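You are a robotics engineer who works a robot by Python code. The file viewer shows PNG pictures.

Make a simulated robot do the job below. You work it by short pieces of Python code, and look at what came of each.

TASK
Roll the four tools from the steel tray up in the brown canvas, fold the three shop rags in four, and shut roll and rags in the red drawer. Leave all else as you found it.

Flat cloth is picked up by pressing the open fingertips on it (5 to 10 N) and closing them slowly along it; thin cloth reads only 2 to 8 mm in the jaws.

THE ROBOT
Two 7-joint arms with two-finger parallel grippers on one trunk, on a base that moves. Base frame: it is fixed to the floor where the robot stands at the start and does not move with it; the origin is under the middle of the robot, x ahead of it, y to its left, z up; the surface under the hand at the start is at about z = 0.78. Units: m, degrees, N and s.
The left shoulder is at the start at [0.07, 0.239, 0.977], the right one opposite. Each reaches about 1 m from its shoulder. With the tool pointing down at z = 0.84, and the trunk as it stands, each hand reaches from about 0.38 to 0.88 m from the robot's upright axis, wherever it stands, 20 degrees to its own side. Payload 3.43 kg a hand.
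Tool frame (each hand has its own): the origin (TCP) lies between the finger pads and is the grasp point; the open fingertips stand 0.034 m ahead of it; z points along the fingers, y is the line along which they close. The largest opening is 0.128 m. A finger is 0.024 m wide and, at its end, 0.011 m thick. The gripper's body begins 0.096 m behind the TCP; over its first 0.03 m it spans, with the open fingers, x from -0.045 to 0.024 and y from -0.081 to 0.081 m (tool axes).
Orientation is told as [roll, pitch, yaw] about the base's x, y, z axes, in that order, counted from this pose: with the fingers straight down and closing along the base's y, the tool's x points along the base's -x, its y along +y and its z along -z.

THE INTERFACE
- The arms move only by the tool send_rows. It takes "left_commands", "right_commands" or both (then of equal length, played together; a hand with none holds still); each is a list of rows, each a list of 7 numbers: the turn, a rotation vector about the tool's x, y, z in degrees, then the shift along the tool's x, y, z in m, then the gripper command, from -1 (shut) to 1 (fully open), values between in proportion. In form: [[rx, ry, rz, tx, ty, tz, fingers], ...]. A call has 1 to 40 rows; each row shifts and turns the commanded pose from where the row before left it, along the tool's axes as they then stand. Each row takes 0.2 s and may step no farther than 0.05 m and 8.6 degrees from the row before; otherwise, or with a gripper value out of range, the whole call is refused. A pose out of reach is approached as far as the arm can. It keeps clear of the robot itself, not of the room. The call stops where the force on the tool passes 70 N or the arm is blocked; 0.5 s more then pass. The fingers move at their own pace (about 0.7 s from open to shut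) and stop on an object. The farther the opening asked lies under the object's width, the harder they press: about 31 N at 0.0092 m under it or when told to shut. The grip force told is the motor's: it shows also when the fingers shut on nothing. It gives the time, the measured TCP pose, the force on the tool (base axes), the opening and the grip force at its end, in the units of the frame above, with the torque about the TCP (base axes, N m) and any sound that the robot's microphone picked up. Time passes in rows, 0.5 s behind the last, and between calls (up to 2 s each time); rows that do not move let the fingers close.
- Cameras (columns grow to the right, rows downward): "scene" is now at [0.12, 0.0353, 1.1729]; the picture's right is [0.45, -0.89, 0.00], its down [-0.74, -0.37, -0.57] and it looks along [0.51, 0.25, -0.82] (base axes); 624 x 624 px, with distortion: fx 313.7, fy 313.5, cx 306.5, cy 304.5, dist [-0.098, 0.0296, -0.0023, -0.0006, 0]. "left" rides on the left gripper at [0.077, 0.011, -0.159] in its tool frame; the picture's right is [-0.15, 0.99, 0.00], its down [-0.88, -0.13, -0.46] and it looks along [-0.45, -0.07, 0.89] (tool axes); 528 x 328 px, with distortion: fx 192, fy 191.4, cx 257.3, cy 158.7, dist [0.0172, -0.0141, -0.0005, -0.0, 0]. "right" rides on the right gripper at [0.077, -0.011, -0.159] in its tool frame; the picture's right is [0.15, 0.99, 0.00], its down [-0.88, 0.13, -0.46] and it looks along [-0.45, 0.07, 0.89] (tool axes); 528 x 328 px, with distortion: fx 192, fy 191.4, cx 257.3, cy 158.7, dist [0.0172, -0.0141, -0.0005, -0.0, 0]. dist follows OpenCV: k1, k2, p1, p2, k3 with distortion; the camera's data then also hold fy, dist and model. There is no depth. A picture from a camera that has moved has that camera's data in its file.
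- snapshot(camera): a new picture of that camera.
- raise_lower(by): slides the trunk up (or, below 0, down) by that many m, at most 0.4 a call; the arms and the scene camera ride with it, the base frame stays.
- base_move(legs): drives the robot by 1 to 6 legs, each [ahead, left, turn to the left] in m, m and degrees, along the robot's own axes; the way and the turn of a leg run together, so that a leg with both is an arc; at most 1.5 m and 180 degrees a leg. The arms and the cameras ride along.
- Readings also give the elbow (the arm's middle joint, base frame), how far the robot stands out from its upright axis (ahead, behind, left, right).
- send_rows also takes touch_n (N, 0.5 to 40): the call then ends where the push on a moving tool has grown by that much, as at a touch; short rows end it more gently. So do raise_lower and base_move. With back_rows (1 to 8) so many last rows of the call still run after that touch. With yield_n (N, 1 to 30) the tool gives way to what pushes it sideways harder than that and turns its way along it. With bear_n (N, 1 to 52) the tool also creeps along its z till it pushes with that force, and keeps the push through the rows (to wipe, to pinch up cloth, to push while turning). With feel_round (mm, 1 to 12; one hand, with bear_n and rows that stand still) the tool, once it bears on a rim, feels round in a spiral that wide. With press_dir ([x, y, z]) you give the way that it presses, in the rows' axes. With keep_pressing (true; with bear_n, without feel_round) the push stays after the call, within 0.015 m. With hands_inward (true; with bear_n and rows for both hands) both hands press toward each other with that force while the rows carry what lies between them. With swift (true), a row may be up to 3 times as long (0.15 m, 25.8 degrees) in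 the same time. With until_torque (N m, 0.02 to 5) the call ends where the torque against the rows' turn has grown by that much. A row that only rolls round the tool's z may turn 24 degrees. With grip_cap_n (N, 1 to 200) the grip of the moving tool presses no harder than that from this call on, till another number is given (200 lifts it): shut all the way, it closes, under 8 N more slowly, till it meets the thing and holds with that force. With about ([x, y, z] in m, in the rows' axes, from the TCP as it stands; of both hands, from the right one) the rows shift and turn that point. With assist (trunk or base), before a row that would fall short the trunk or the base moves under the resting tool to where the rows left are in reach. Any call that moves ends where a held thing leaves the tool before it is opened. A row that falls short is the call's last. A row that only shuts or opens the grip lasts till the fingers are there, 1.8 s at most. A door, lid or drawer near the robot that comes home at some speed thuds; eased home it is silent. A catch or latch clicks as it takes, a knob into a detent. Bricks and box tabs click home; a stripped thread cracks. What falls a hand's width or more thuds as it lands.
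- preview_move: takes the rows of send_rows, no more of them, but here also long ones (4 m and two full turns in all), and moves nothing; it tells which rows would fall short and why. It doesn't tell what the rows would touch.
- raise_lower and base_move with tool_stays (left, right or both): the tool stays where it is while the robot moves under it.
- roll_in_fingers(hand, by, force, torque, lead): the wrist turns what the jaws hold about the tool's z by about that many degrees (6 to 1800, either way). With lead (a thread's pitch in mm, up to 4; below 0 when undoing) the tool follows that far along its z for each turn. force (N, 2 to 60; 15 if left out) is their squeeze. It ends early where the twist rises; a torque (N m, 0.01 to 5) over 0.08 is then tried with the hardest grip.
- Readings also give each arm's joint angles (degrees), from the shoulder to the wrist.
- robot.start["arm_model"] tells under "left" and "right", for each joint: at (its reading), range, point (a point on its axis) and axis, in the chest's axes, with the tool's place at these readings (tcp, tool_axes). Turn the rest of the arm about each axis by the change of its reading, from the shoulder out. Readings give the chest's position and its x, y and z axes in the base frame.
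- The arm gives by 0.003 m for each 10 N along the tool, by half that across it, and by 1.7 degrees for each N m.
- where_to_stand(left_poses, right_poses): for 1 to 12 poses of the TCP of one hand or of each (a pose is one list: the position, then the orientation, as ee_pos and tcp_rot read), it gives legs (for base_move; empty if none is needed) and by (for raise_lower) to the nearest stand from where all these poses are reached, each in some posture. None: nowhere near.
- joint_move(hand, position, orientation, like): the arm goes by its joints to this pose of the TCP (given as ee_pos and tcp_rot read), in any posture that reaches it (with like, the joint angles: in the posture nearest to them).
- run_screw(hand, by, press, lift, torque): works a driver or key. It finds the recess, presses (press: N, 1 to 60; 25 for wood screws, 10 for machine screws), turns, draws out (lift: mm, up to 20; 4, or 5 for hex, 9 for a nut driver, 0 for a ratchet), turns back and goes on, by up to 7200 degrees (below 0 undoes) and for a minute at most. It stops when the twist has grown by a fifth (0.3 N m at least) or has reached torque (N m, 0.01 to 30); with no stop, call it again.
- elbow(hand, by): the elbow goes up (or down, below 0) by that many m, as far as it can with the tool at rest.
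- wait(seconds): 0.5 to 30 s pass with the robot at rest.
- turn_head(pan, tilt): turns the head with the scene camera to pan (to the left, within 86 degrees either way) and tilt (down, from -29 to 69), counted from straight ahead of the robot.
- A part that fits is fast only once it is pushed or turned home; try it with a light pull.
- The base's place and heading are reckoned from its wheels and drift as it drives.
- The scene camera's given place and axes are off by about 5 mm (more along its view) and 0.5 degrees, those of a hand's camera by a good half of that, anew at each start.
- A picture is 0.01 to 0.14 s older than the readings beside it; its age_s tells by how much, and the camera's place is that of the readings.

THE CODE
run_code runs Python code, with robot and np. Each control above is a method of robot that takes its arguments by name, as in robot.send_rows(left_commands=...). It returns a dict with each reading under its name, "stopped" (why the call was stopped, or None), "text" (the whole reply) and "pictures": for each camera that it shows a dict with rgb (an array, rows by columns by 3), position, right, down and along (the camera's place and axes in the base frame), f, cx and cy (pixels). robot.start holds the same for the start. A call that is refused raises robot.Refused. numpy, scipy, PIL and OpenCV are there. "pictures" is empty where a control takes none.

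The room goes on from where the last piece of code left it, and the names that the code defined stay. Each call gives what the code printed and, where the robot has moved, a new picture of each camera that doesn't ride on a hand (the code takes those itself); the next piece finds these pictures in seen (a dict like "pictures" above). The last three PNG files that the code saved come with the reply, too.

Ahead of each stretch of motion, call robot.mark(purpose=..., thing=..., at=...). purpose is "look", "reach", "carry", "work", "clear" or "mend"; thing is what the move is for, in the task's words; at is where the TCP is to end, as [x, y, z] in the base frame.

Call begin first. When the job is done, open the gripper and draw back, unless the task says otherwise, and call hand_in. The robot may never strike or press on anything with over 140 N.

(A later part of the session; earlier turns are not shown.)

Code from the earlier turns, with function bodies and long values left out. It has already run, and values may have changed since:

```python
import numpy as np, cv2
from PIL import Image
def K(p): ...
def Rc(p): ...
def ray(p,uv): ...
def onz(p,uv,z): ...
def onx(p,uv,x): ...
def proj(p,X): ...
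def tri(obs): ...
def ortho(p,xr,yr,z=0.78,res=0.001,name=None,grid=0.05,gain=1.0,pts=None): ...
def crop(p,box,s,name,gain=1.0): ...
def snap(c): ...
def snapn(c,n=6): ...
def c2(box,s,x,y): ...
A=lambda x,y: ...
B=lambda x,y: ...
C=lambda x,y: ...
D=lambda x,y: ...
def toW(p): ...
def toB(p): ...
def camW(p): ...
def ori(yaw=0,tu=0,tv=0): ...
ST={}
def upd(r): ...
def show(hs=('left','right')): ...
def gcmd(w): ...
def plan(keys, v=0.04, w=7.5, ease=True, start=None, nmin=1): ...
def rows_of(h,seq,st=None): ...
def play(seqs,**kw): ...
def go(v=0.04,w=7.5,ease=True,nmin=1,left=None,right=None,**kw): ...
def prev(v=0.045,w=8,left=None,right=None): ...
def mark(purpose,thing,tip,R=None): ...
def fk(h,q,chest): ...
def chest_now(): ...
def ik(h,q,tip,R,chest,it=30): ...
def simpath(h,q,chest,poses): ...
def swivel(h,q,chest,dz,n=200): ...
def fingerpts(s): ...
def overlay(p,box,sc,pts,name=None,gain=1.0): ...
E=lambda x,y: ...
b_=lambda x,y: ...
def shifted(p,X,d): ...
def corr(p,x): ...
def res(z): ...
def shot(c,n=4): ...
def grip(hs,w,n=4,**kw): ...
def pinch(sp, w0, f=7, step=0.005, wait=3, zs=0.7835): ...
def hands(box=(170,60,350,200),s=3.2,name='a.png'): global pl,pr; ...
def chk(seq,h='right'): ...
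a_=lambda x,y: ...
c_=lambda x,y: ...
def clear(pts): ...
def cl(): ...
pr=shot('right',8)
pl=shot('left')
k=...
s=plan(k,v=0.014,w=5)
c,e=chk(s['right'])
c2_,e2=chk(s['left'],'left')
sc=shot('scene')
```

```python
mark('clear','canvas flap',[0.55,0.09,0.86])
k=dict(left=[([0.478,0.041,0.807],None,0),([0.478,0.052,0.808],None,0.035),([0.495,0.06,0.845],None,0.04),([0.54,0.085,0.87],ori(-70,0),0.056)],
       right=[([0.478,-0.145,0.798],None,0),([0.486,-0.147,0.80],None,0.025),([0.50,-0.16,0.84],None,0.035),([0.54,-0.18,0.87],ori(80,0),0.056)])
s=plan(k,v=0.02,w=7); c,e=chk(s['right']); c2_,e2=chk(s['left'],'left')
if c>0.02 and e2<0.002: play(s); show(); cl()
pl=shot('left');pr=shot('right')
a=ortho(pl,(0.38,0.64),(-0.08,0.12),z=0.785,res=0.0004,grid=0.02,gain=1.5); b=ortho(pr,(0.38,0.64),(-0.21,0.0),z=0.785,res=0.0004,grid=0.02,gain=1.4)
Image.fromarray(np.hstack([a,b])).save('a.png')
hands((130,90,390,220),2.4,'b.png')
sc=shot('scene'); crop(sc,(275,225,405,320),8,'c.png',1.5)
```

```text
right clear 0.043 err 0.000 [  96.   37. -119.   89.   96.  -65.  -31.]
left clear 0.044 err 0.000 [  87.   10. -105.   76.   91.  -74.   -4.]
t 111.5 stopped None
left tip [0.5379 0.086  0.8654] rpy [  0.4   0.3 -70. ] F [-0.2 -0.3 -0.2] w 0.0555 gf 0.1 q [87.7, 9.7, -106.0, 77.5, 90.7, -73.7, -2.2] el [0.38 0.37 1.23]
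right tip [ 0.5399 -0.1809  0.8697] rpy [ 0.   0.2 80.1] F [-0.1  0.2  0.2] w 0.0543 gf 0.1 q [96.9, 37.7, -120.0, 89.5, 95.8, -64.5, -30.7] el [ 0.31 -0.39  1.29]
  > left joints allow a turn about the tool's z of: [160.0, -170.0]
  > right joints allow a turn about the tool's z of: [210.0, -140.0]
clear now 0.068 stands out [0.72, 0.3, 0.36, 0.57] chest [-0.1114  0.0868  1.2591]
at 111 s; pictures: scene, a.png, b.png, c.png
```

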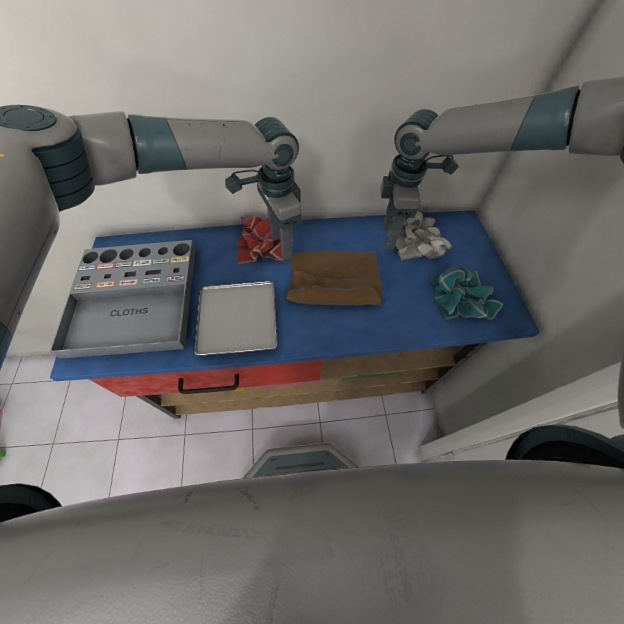

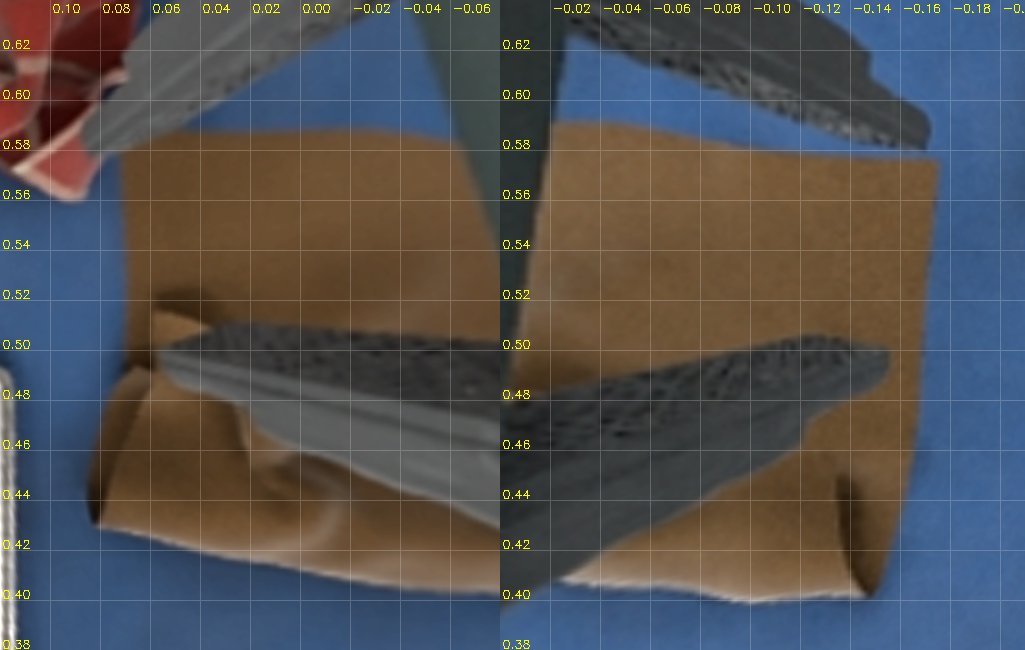

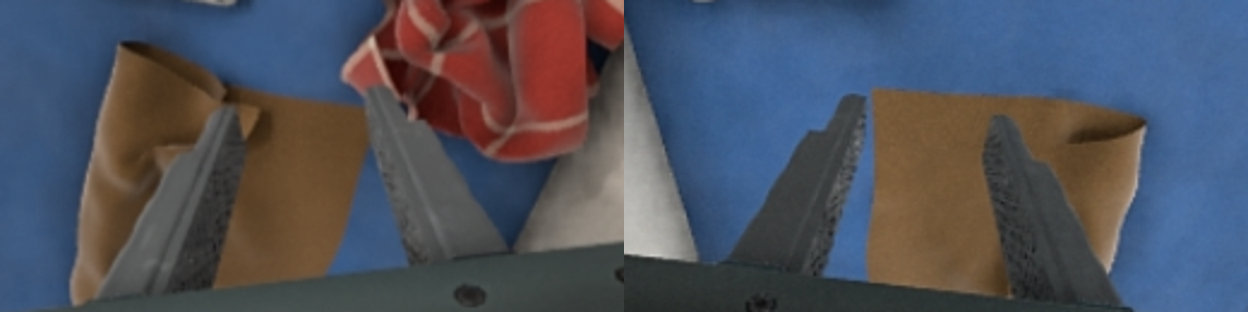

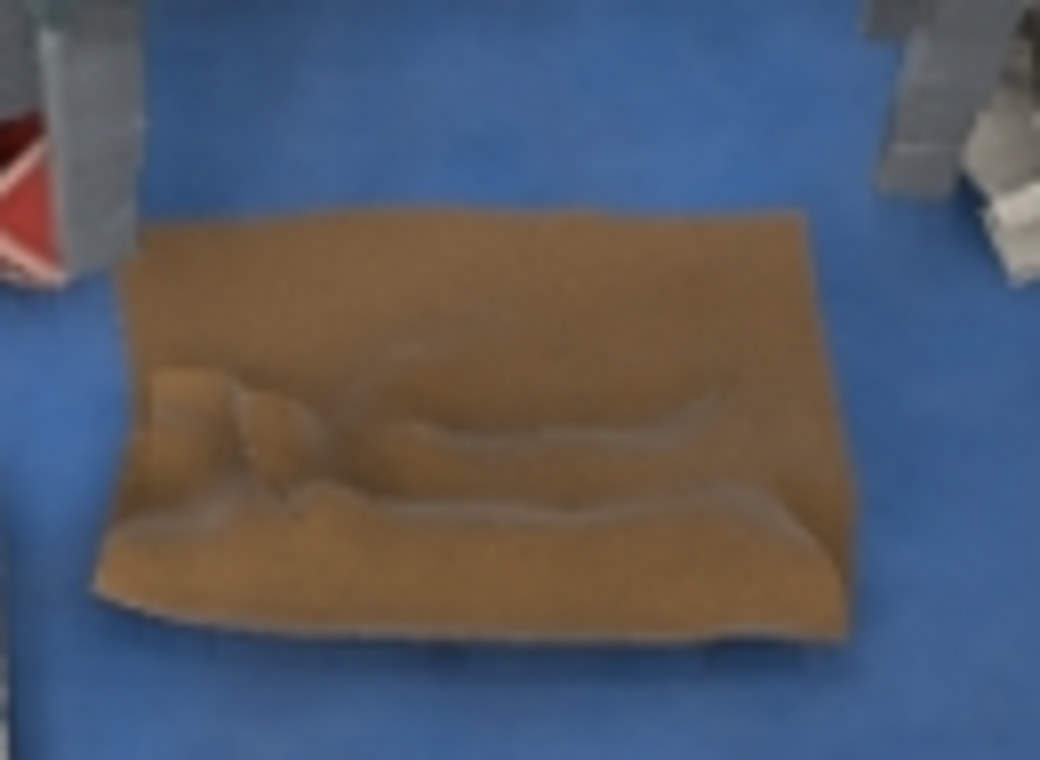

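```python
def enh(p,box,s,name=None,lo=None,hi=None):
    im=p['rgb'][box[1]:box[3],box[0]:box[2]].astype(np.float32); g=im.mean(2)
    m=im[...,0]>im[...,2]*1.1
    lo=np.percentile(g[m],1) if lo is None else lo; hi=np.percentile(g[m],99.5) if hi is None else hi
    g=np.clip((g-lo)/(hi-lo)*255,0,255); o=cv2.resize(g,None,fx=s,fy=s,interpolation=cv2.INTER_CUBIC).clip(0,255).astype(np.uint8)
    if name: Image.fromarray(o).save(name)
    return o
sc=shot('scene',24);pl=shot('left',12);pr=shot('right',12)
enh(sc,(280,240,390,315),10,'a.png'); enh(pl,(150,95,300,225),7,'b.png'); enh(pr,(225,115,365,220),7,'c.png')
```

```text
at 111 s; pictures: a.png, b.png, c.png
```

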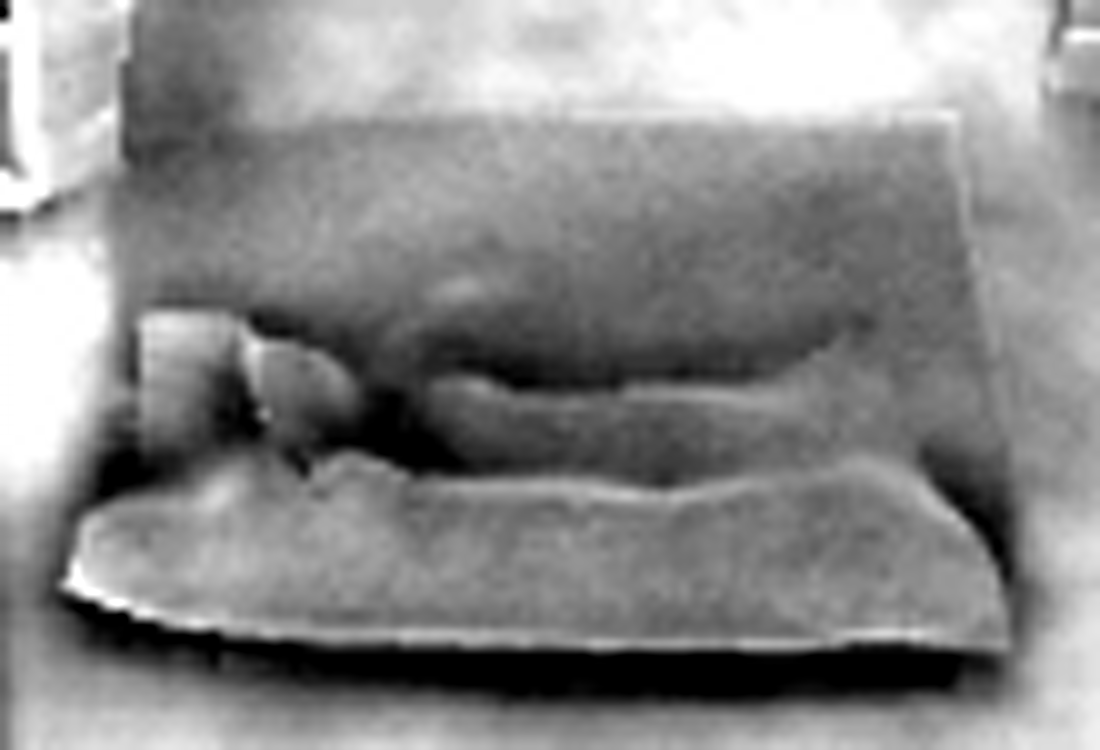

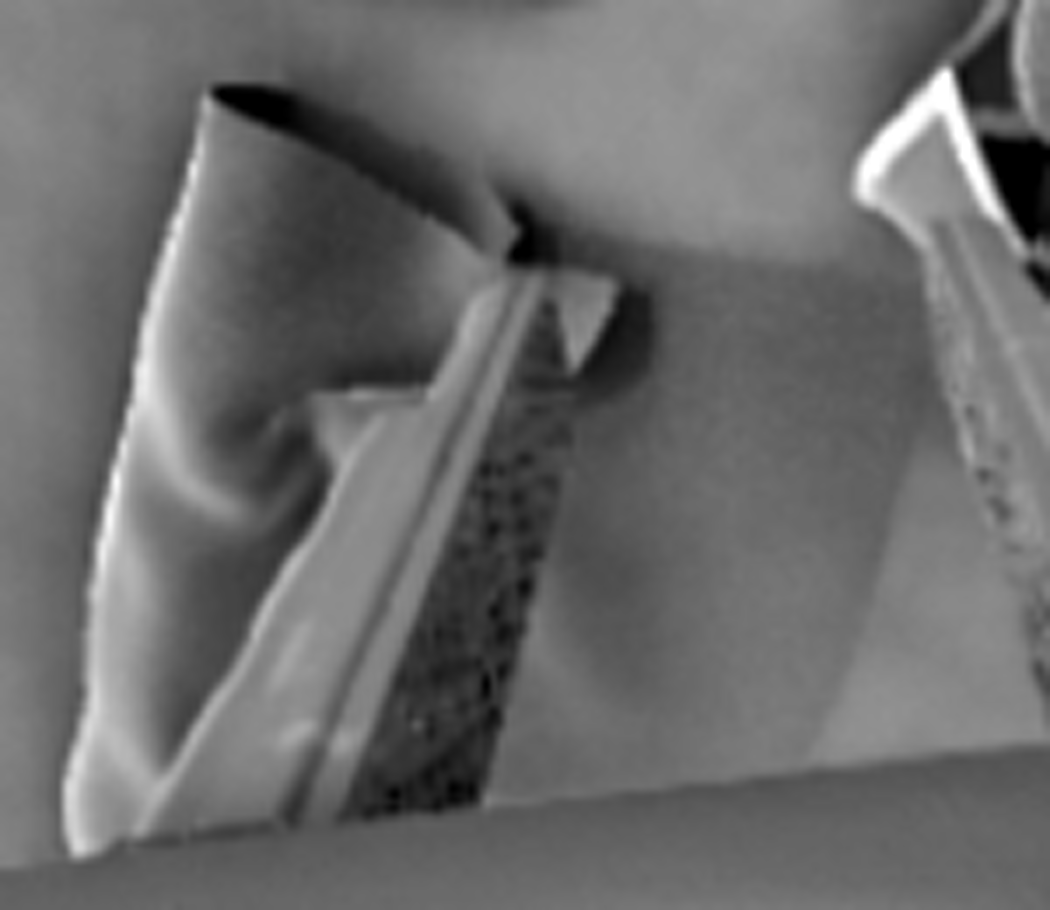

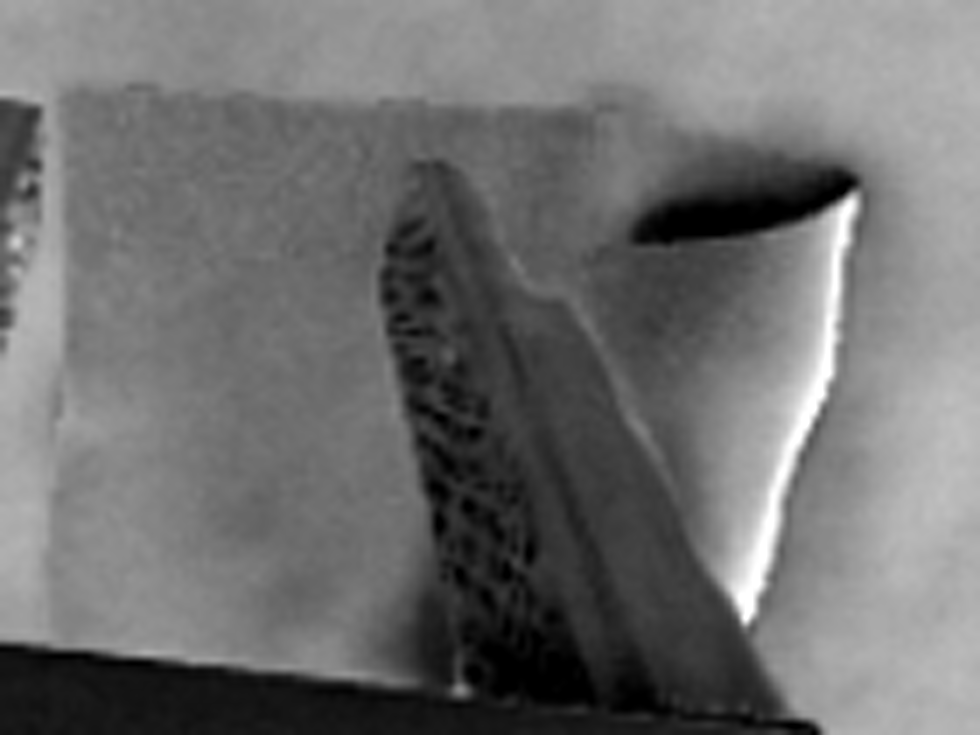

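```python
e_=lambda x,y:c2((280,240),10,x,y)
for z in(0.785,0.8,0.81): print(z,onz(sc,[e_(550,645),e_(550,485),e_(550,395),e_(330,460),e_(800,400),e_(430,390)],z)[:,:2].round(3).tolist())
mark('reach','tools in the canvas',[0.425,-0.035,0.79])
k=dict(left=[([0.52,0.12,0.87],ori(-80,0,-10),0.08),([0.45,0.125,0.84],ori(-90,0,-25),0.11)],
       right=[([0.49,-0.12,0.87],ori(86),0.06),([0.43,-0.035,0.835],ori(90),0.07)])
s=plan(k,v=0.03,w=7); c,e=chk(s['right']); c2_,e2=chk(s['left'],'left')
if c>0.02 and e2<0.002: play(s); show(); cl()
pl=shot('left',10);pr=shot('right',10)
enh(pl,(170,100,350,215),6,'b.png'); enh(pr,(170,30,350,215),6,'c.png')
ortho(pr,(0.36,0.60),(-0.2,0.08),z=0.795,res=0.0003,grid=0.02,gain=1.5,name='a.png')
```

```text
0.785 [[0.409, -0.034], [0.456, -0.041], [0.484, -0.045], [0.469, 0.014], [0.477, -0.11], [0.489, -0.014]]
0.8 [[0.4, -0.031], [0.446, -0.038], [0.474, -0.042], [0.459, 0.016], [0.466, -0.106], [0.478, -0.012]]
0.81 [[0.394, -0.03], [0.44, -0.036], [0.467, -0.04], [0.452, 0.017], [0.459, -0.103], [0.471, -0.01]]
right clear 0.072 err 0.000 [  94.   27. -121.  107.   85.  -61.   -9.]
left clear 0.125 err 0.000 [  78.   33. -101.  103.   86.  -52.  -23.]
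t 114.5 stopped None
left tip [0.4497 0.1252 0.8401] rpy [  0.  -25.1 -90.1] F [-1.2 -0.8 -0.2] w 0.1106 gf 0.1 q [79.2, 33.3, -101.8, 103.5, 85.8, -51.3, -21.9] el [0.32 0.54 1.18]
right tip [ 0.43   -0.0342  0.8348] rpy [ 0.1  0.2 89.9] F [-0.2  0.1  0.5] w 0.0707 gf 0.0 q [95.0, 26.8, -121.8, 107.8, 84.8, -60.7, -8.4] el [ 0.35 -0.32  1.27]
  > left joints allow a turn about the tool's z of: [150.0, -190.0]
  > right joints allow a turn about the tool's z of: [180.0, -160.0]
clear now 0.124 stands out [0.64, 0.3, 0.52, 0.49] chest [-0.1119  0.0881  1.258 ]
at 114 s; pictures: scene, b.png, c.png, a.png
```

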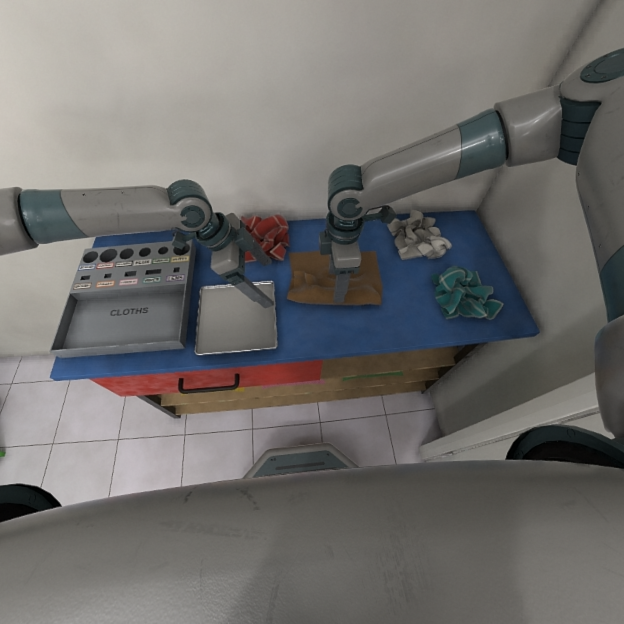

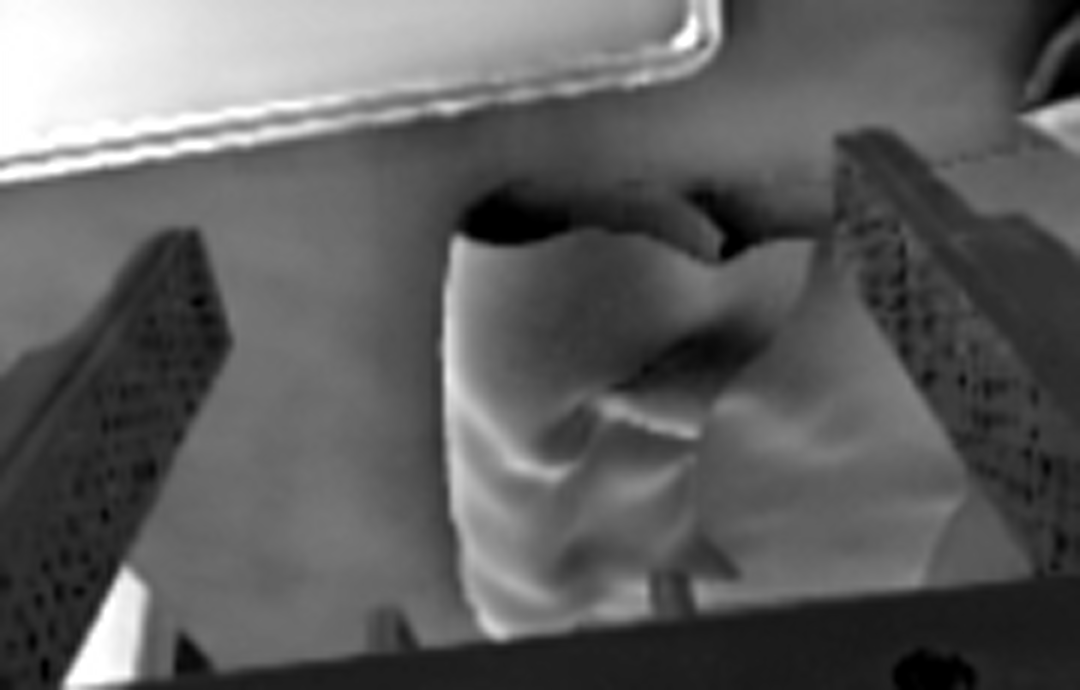

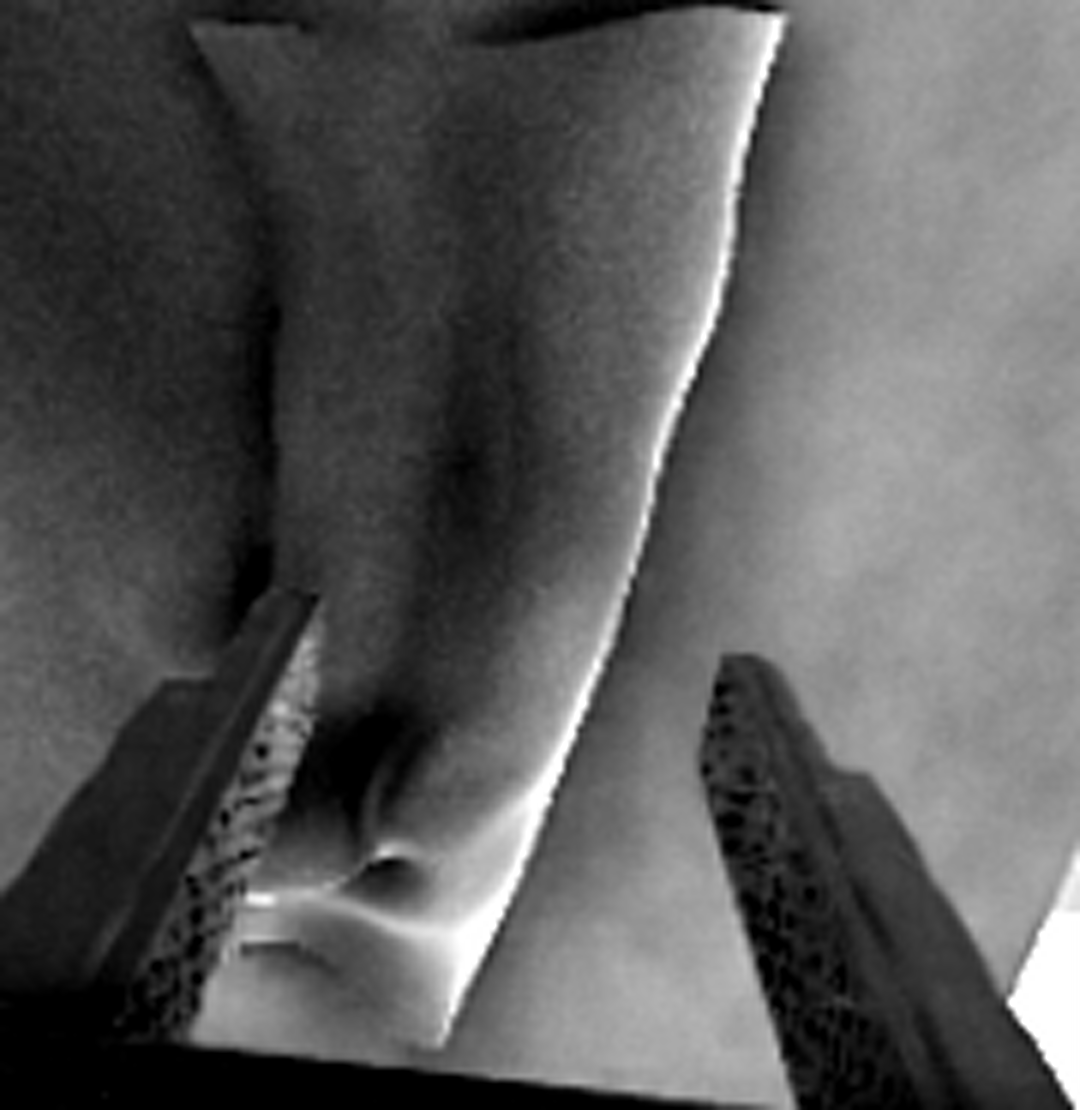

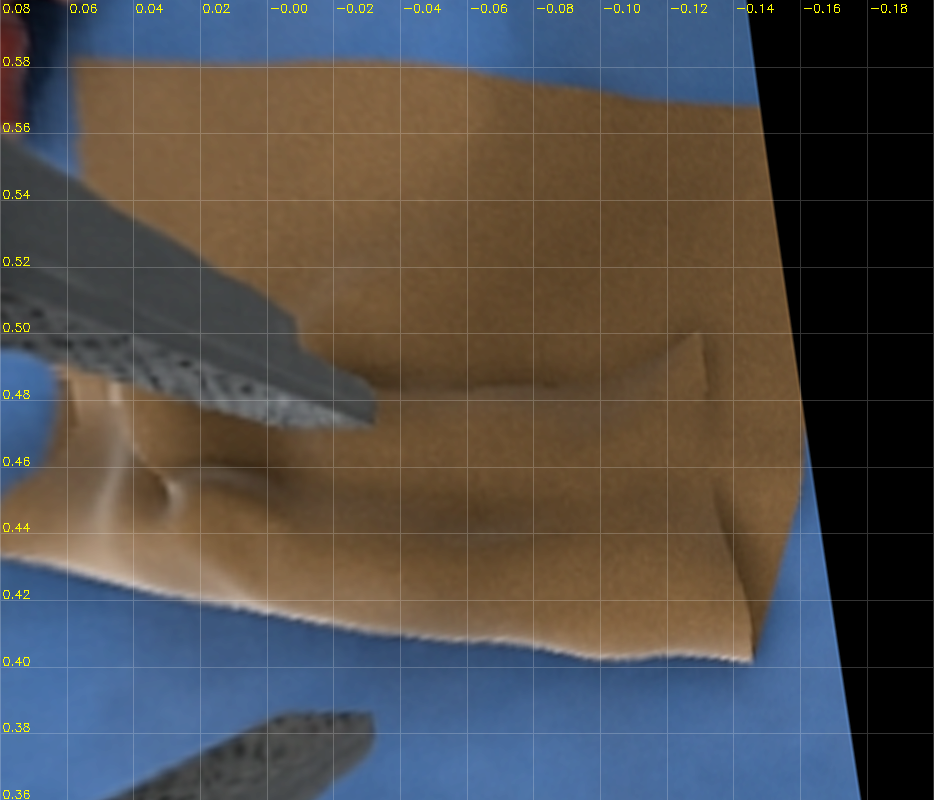

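```python
go(right=[([0.428,-0.035,0.818],ori(85),0.054)],v=0.012,w=5)
go(right=[([0.428,-0.035,0.780],ori(85),0.054)],v=0.005,ease=False,touch_n=3); show(['right'])
pl=shot('left',6);pr=shot('right',6)
enh(pl,(170,100,350,215),6,'b.png'); enh(pr,(150,30,350,215),5,'c.png')
```

```text
t 117.5 stopped stopped in row 7 (right hand): the force on the tool changed by as much as was asked; the commanded pose now lies on the row's line, as far along as the tool got
right tip [ 0.4291 -0.0341  0.7954] rpy [-0.2 -0.2 85.1] F [0.1 0.5 3.1] w 0.0543 gf 0.0 q [91.2, 26.0, -123.1, 105.7, 80.8, -58.2, -2.7] el [ 0.35 -0.31  1.25]
  > right joints allow a turn about the tool's z of: [180.0, -170.0]
  > stopped in row 7 (right hand): the force on the tool changed by as much as was asked; the commanded pose now lies on the row's line, as far along as the tool got
at 118 s; pictures: scene, b.png, c.png
```

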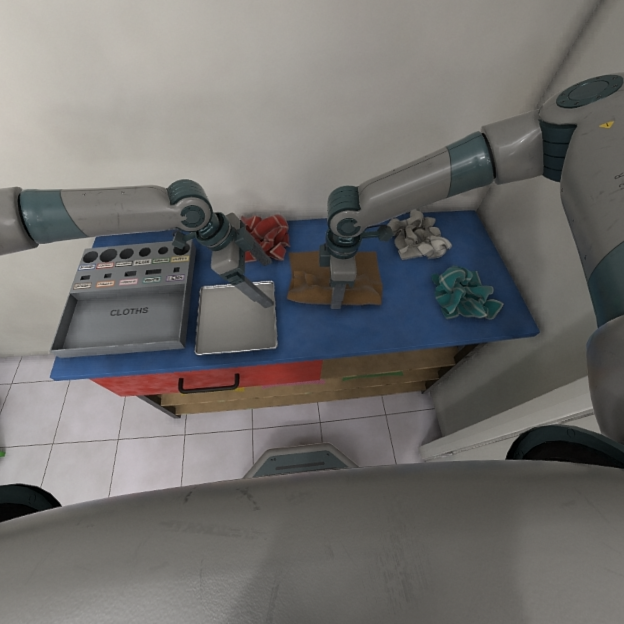

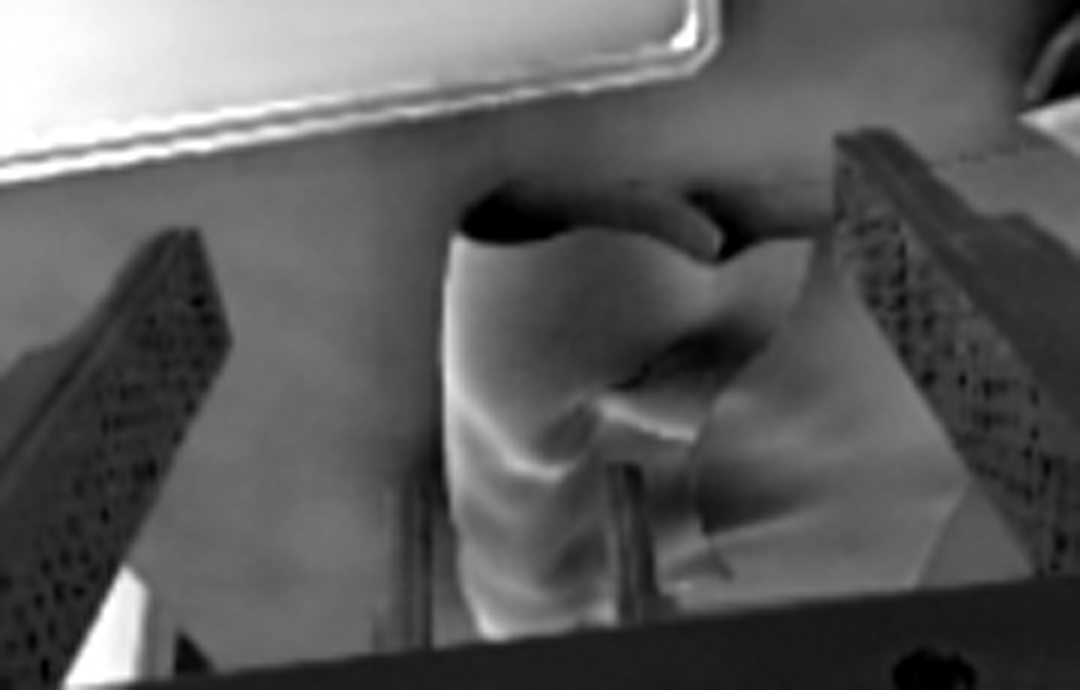

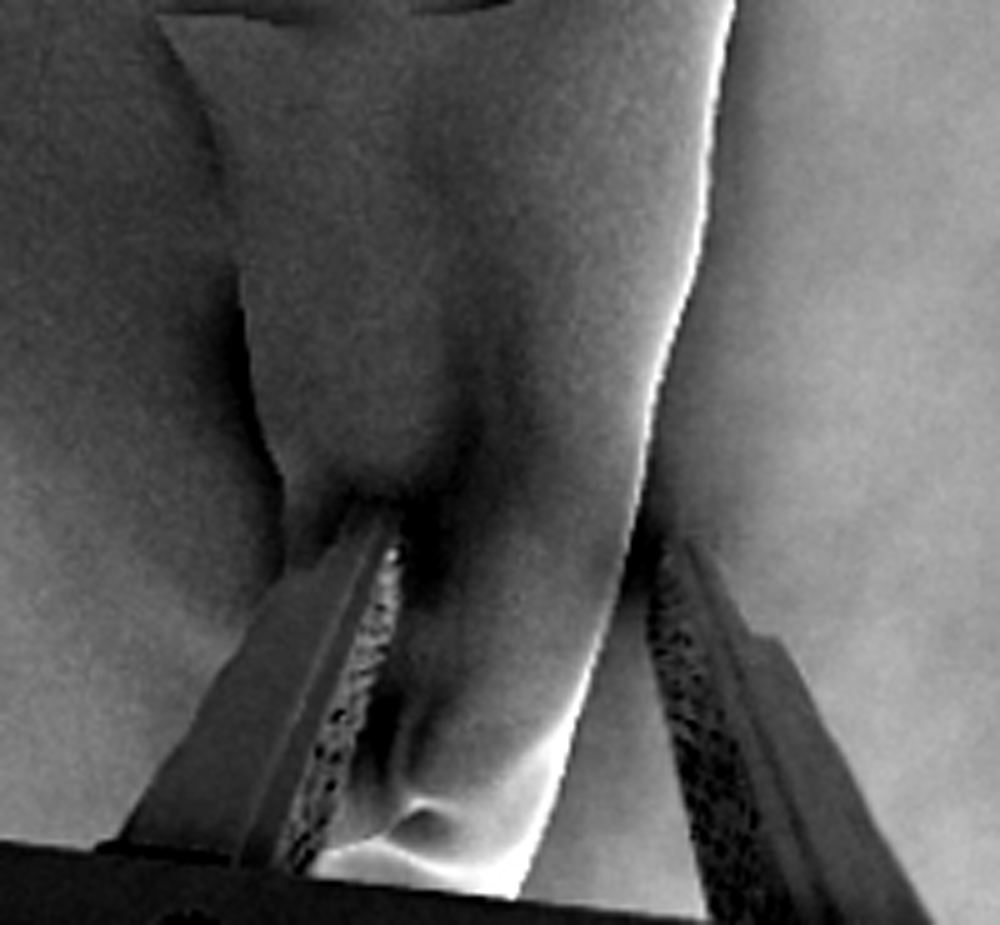

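```python
go(right=[([0.43,-0.035,0.812],None,0.058),([0.451,-0.035,0.817],ori(87),0.068),([0.453,-0.035,0.806],ori(87),0.068)],v=0.012,w=5)
go(right=[([0.453,-0.035,0.780],ori(87),0.068)],v=0.005,ease=False,touch_n=3); show(['right'])
pl=shot('left',6);pr=shot('right',6)
enh(pl,(170,100,350,215),6,'b.png'); enh(pr,(150,30,350,215),5,'c.png')
```

```text
t 120.7 stopped stopped in row 5 (right hand): the force on the tool changed by as much as was asked; the commanded pose now lies on the row's line, as far along as the tool got
right tip [ 0.4524 -0.0349  0.7953] rpy [ 0.4  0.1 86.9] F [0.3 0.3 1.5] w 0.0676 gf 0.0 q [90.9, 25.1, -122.4, 100.6, 84.5, -58.5, -9.8] el [ 0.36 -0.31  1.25]
  > right joints allow a turn about the tool's z of: [180.0, -160.0]
  > stopped in row 5 (right hand): the force on the tool changed by as much as was asked; the commanded pose now lies on the row's line, as far along as the tool got
at 121 s; pictures: scene, b.png, c.png
```

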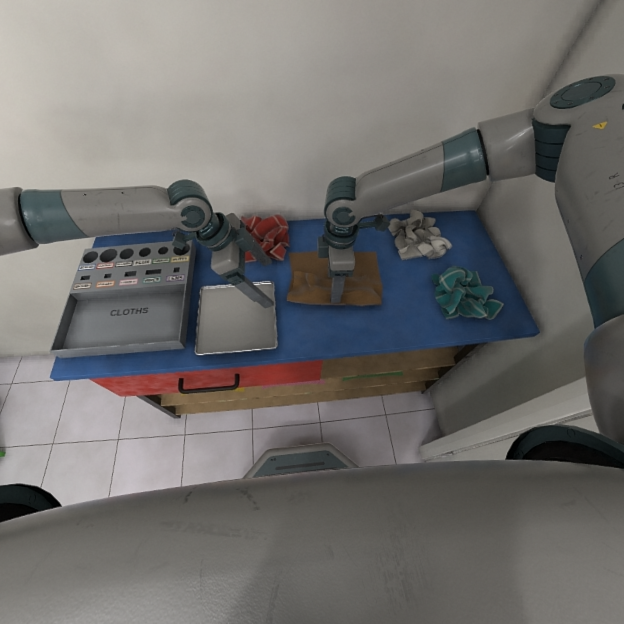

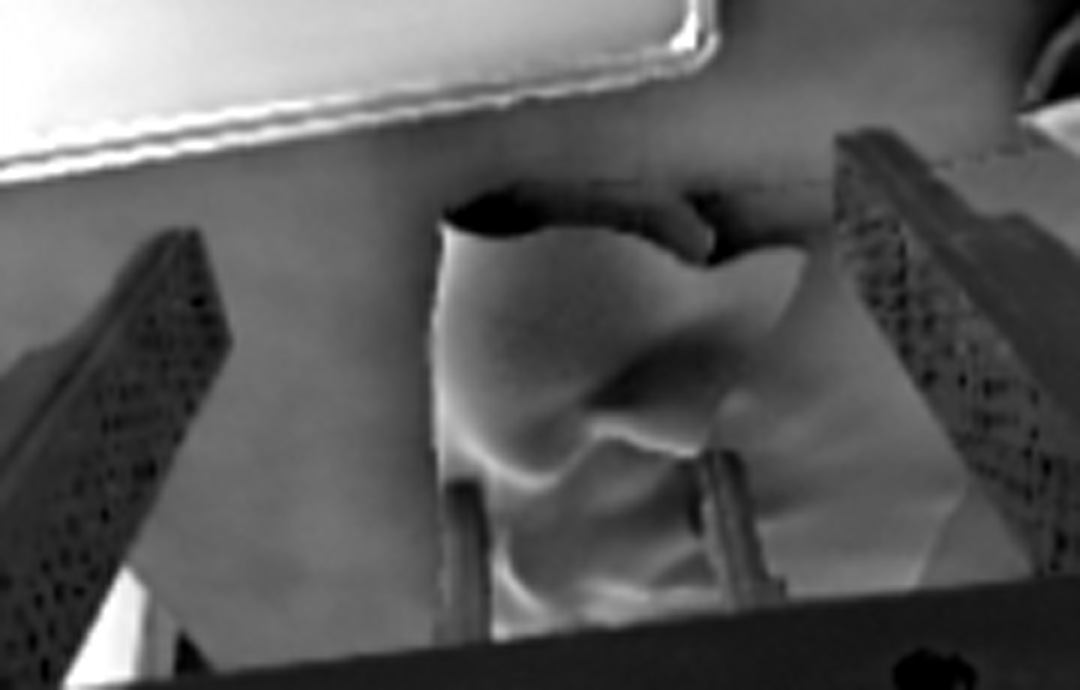

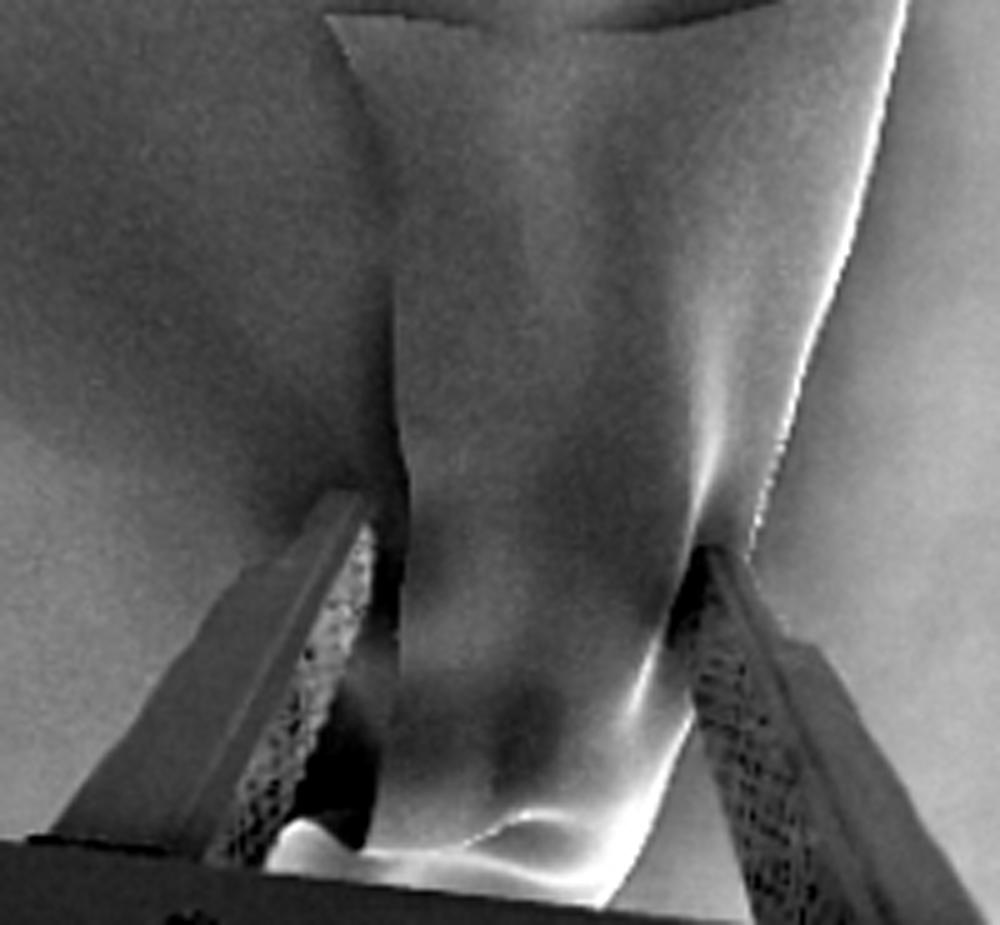

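```python
r=ST['r']; print(toW(r['right_torque']),toW(r['right_contact_force']))
ortho(pr,(0.36,0.60),(-0.2,0.08),z=0.797,res=0.0003,grid=0.02,gain=1.6,name='a.png')
sc=shot('scene',16); enh(sc,(280,240,390,315),10,'b.png')
```

```text
[-0.0019  0.0806 -0.01  ] [0.2524 0.341  1.5   ]
at 121 s; pictures: a.png, b.png
```

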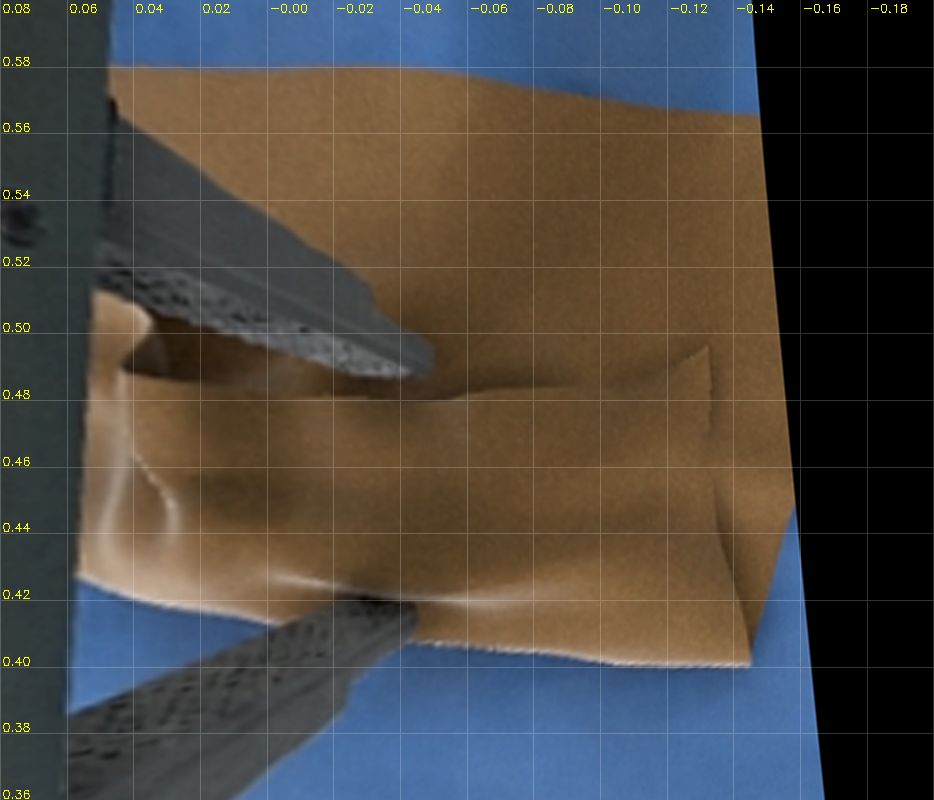

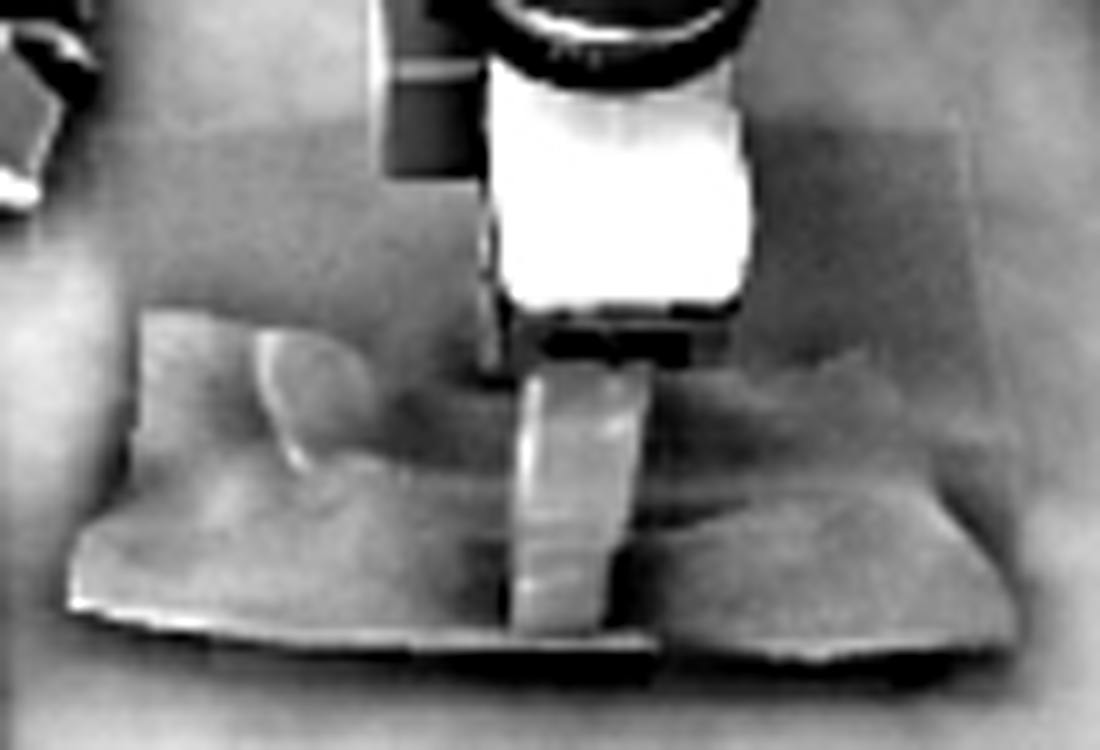

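```python
mark('work','gather the tools in the canvas',[0.437,-0.03,0.786])
go(right=[([0.452,-0.035,0.808],None,0.072),([0.444,-0.032,0.811],ori(86),0.088),([0.443,-0.03,0.80],ori(86),0.088)],v=0.012,w=5)
r=go(right=[([0.443,-0.03,0.785],ori(86),0.088)],v=0.005,ease=False,touch_n=3); show(['right'])
if ST['right']['tip'][2]<0.789:
    t=ST['right']['tip']
    play({'right':[(t+[-0.005*min(i,5)/5,0,0],ori(86),w_) for i,w_ in enumerate([0.081,0.074,0.067,0.060,0.053,0.046,0.04,0.035,0.035])]},grip_cap_n=10); show(['right'])
pl=shot('left',6);pr=shot('right',6)
enh(pl,(170,100,350,215),6,'b.png'); enh(pr,(150,30,350,215),5,'c.png')
ortho(pr,(0.36,0.60),(-0.2,0.08),z=0.795,res=0.0003,grid=0.02,gain=1.6,name='a.png')
```

```text
t 123.2 stopped None
right tip [ 0.443  -0.0303  0.7852] rpy [-0.5  0.2 85.9] F [0.2 0.2 0.7] w 0.0882 gf 0.1 q [89.7, 24.8, -122.5, 102.2, 81.1, -58.3, -5.3] el [ 0.35 -0.3   1.24]
  > right joints allow a turn about the tool's z of: [180.0, -160.0]
t 127.4 stopped None
right tip [ 0.4381 -0.03    0.7855] rpy [ 0.3 -0.3 85.8] F [ 0.2 -0.1  0.6] w 0.0422 gf 8.2 q [89.5, 25.3, -122.1, 102.6, 81.7, -58.3, -5.8] el [ 0.35 -0.31  1.24]
  > right joints allow a turn about the tool's z of: [180.0, -160.0]
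at 128 s; pictures: scene, b.png, c.png, a.png
```

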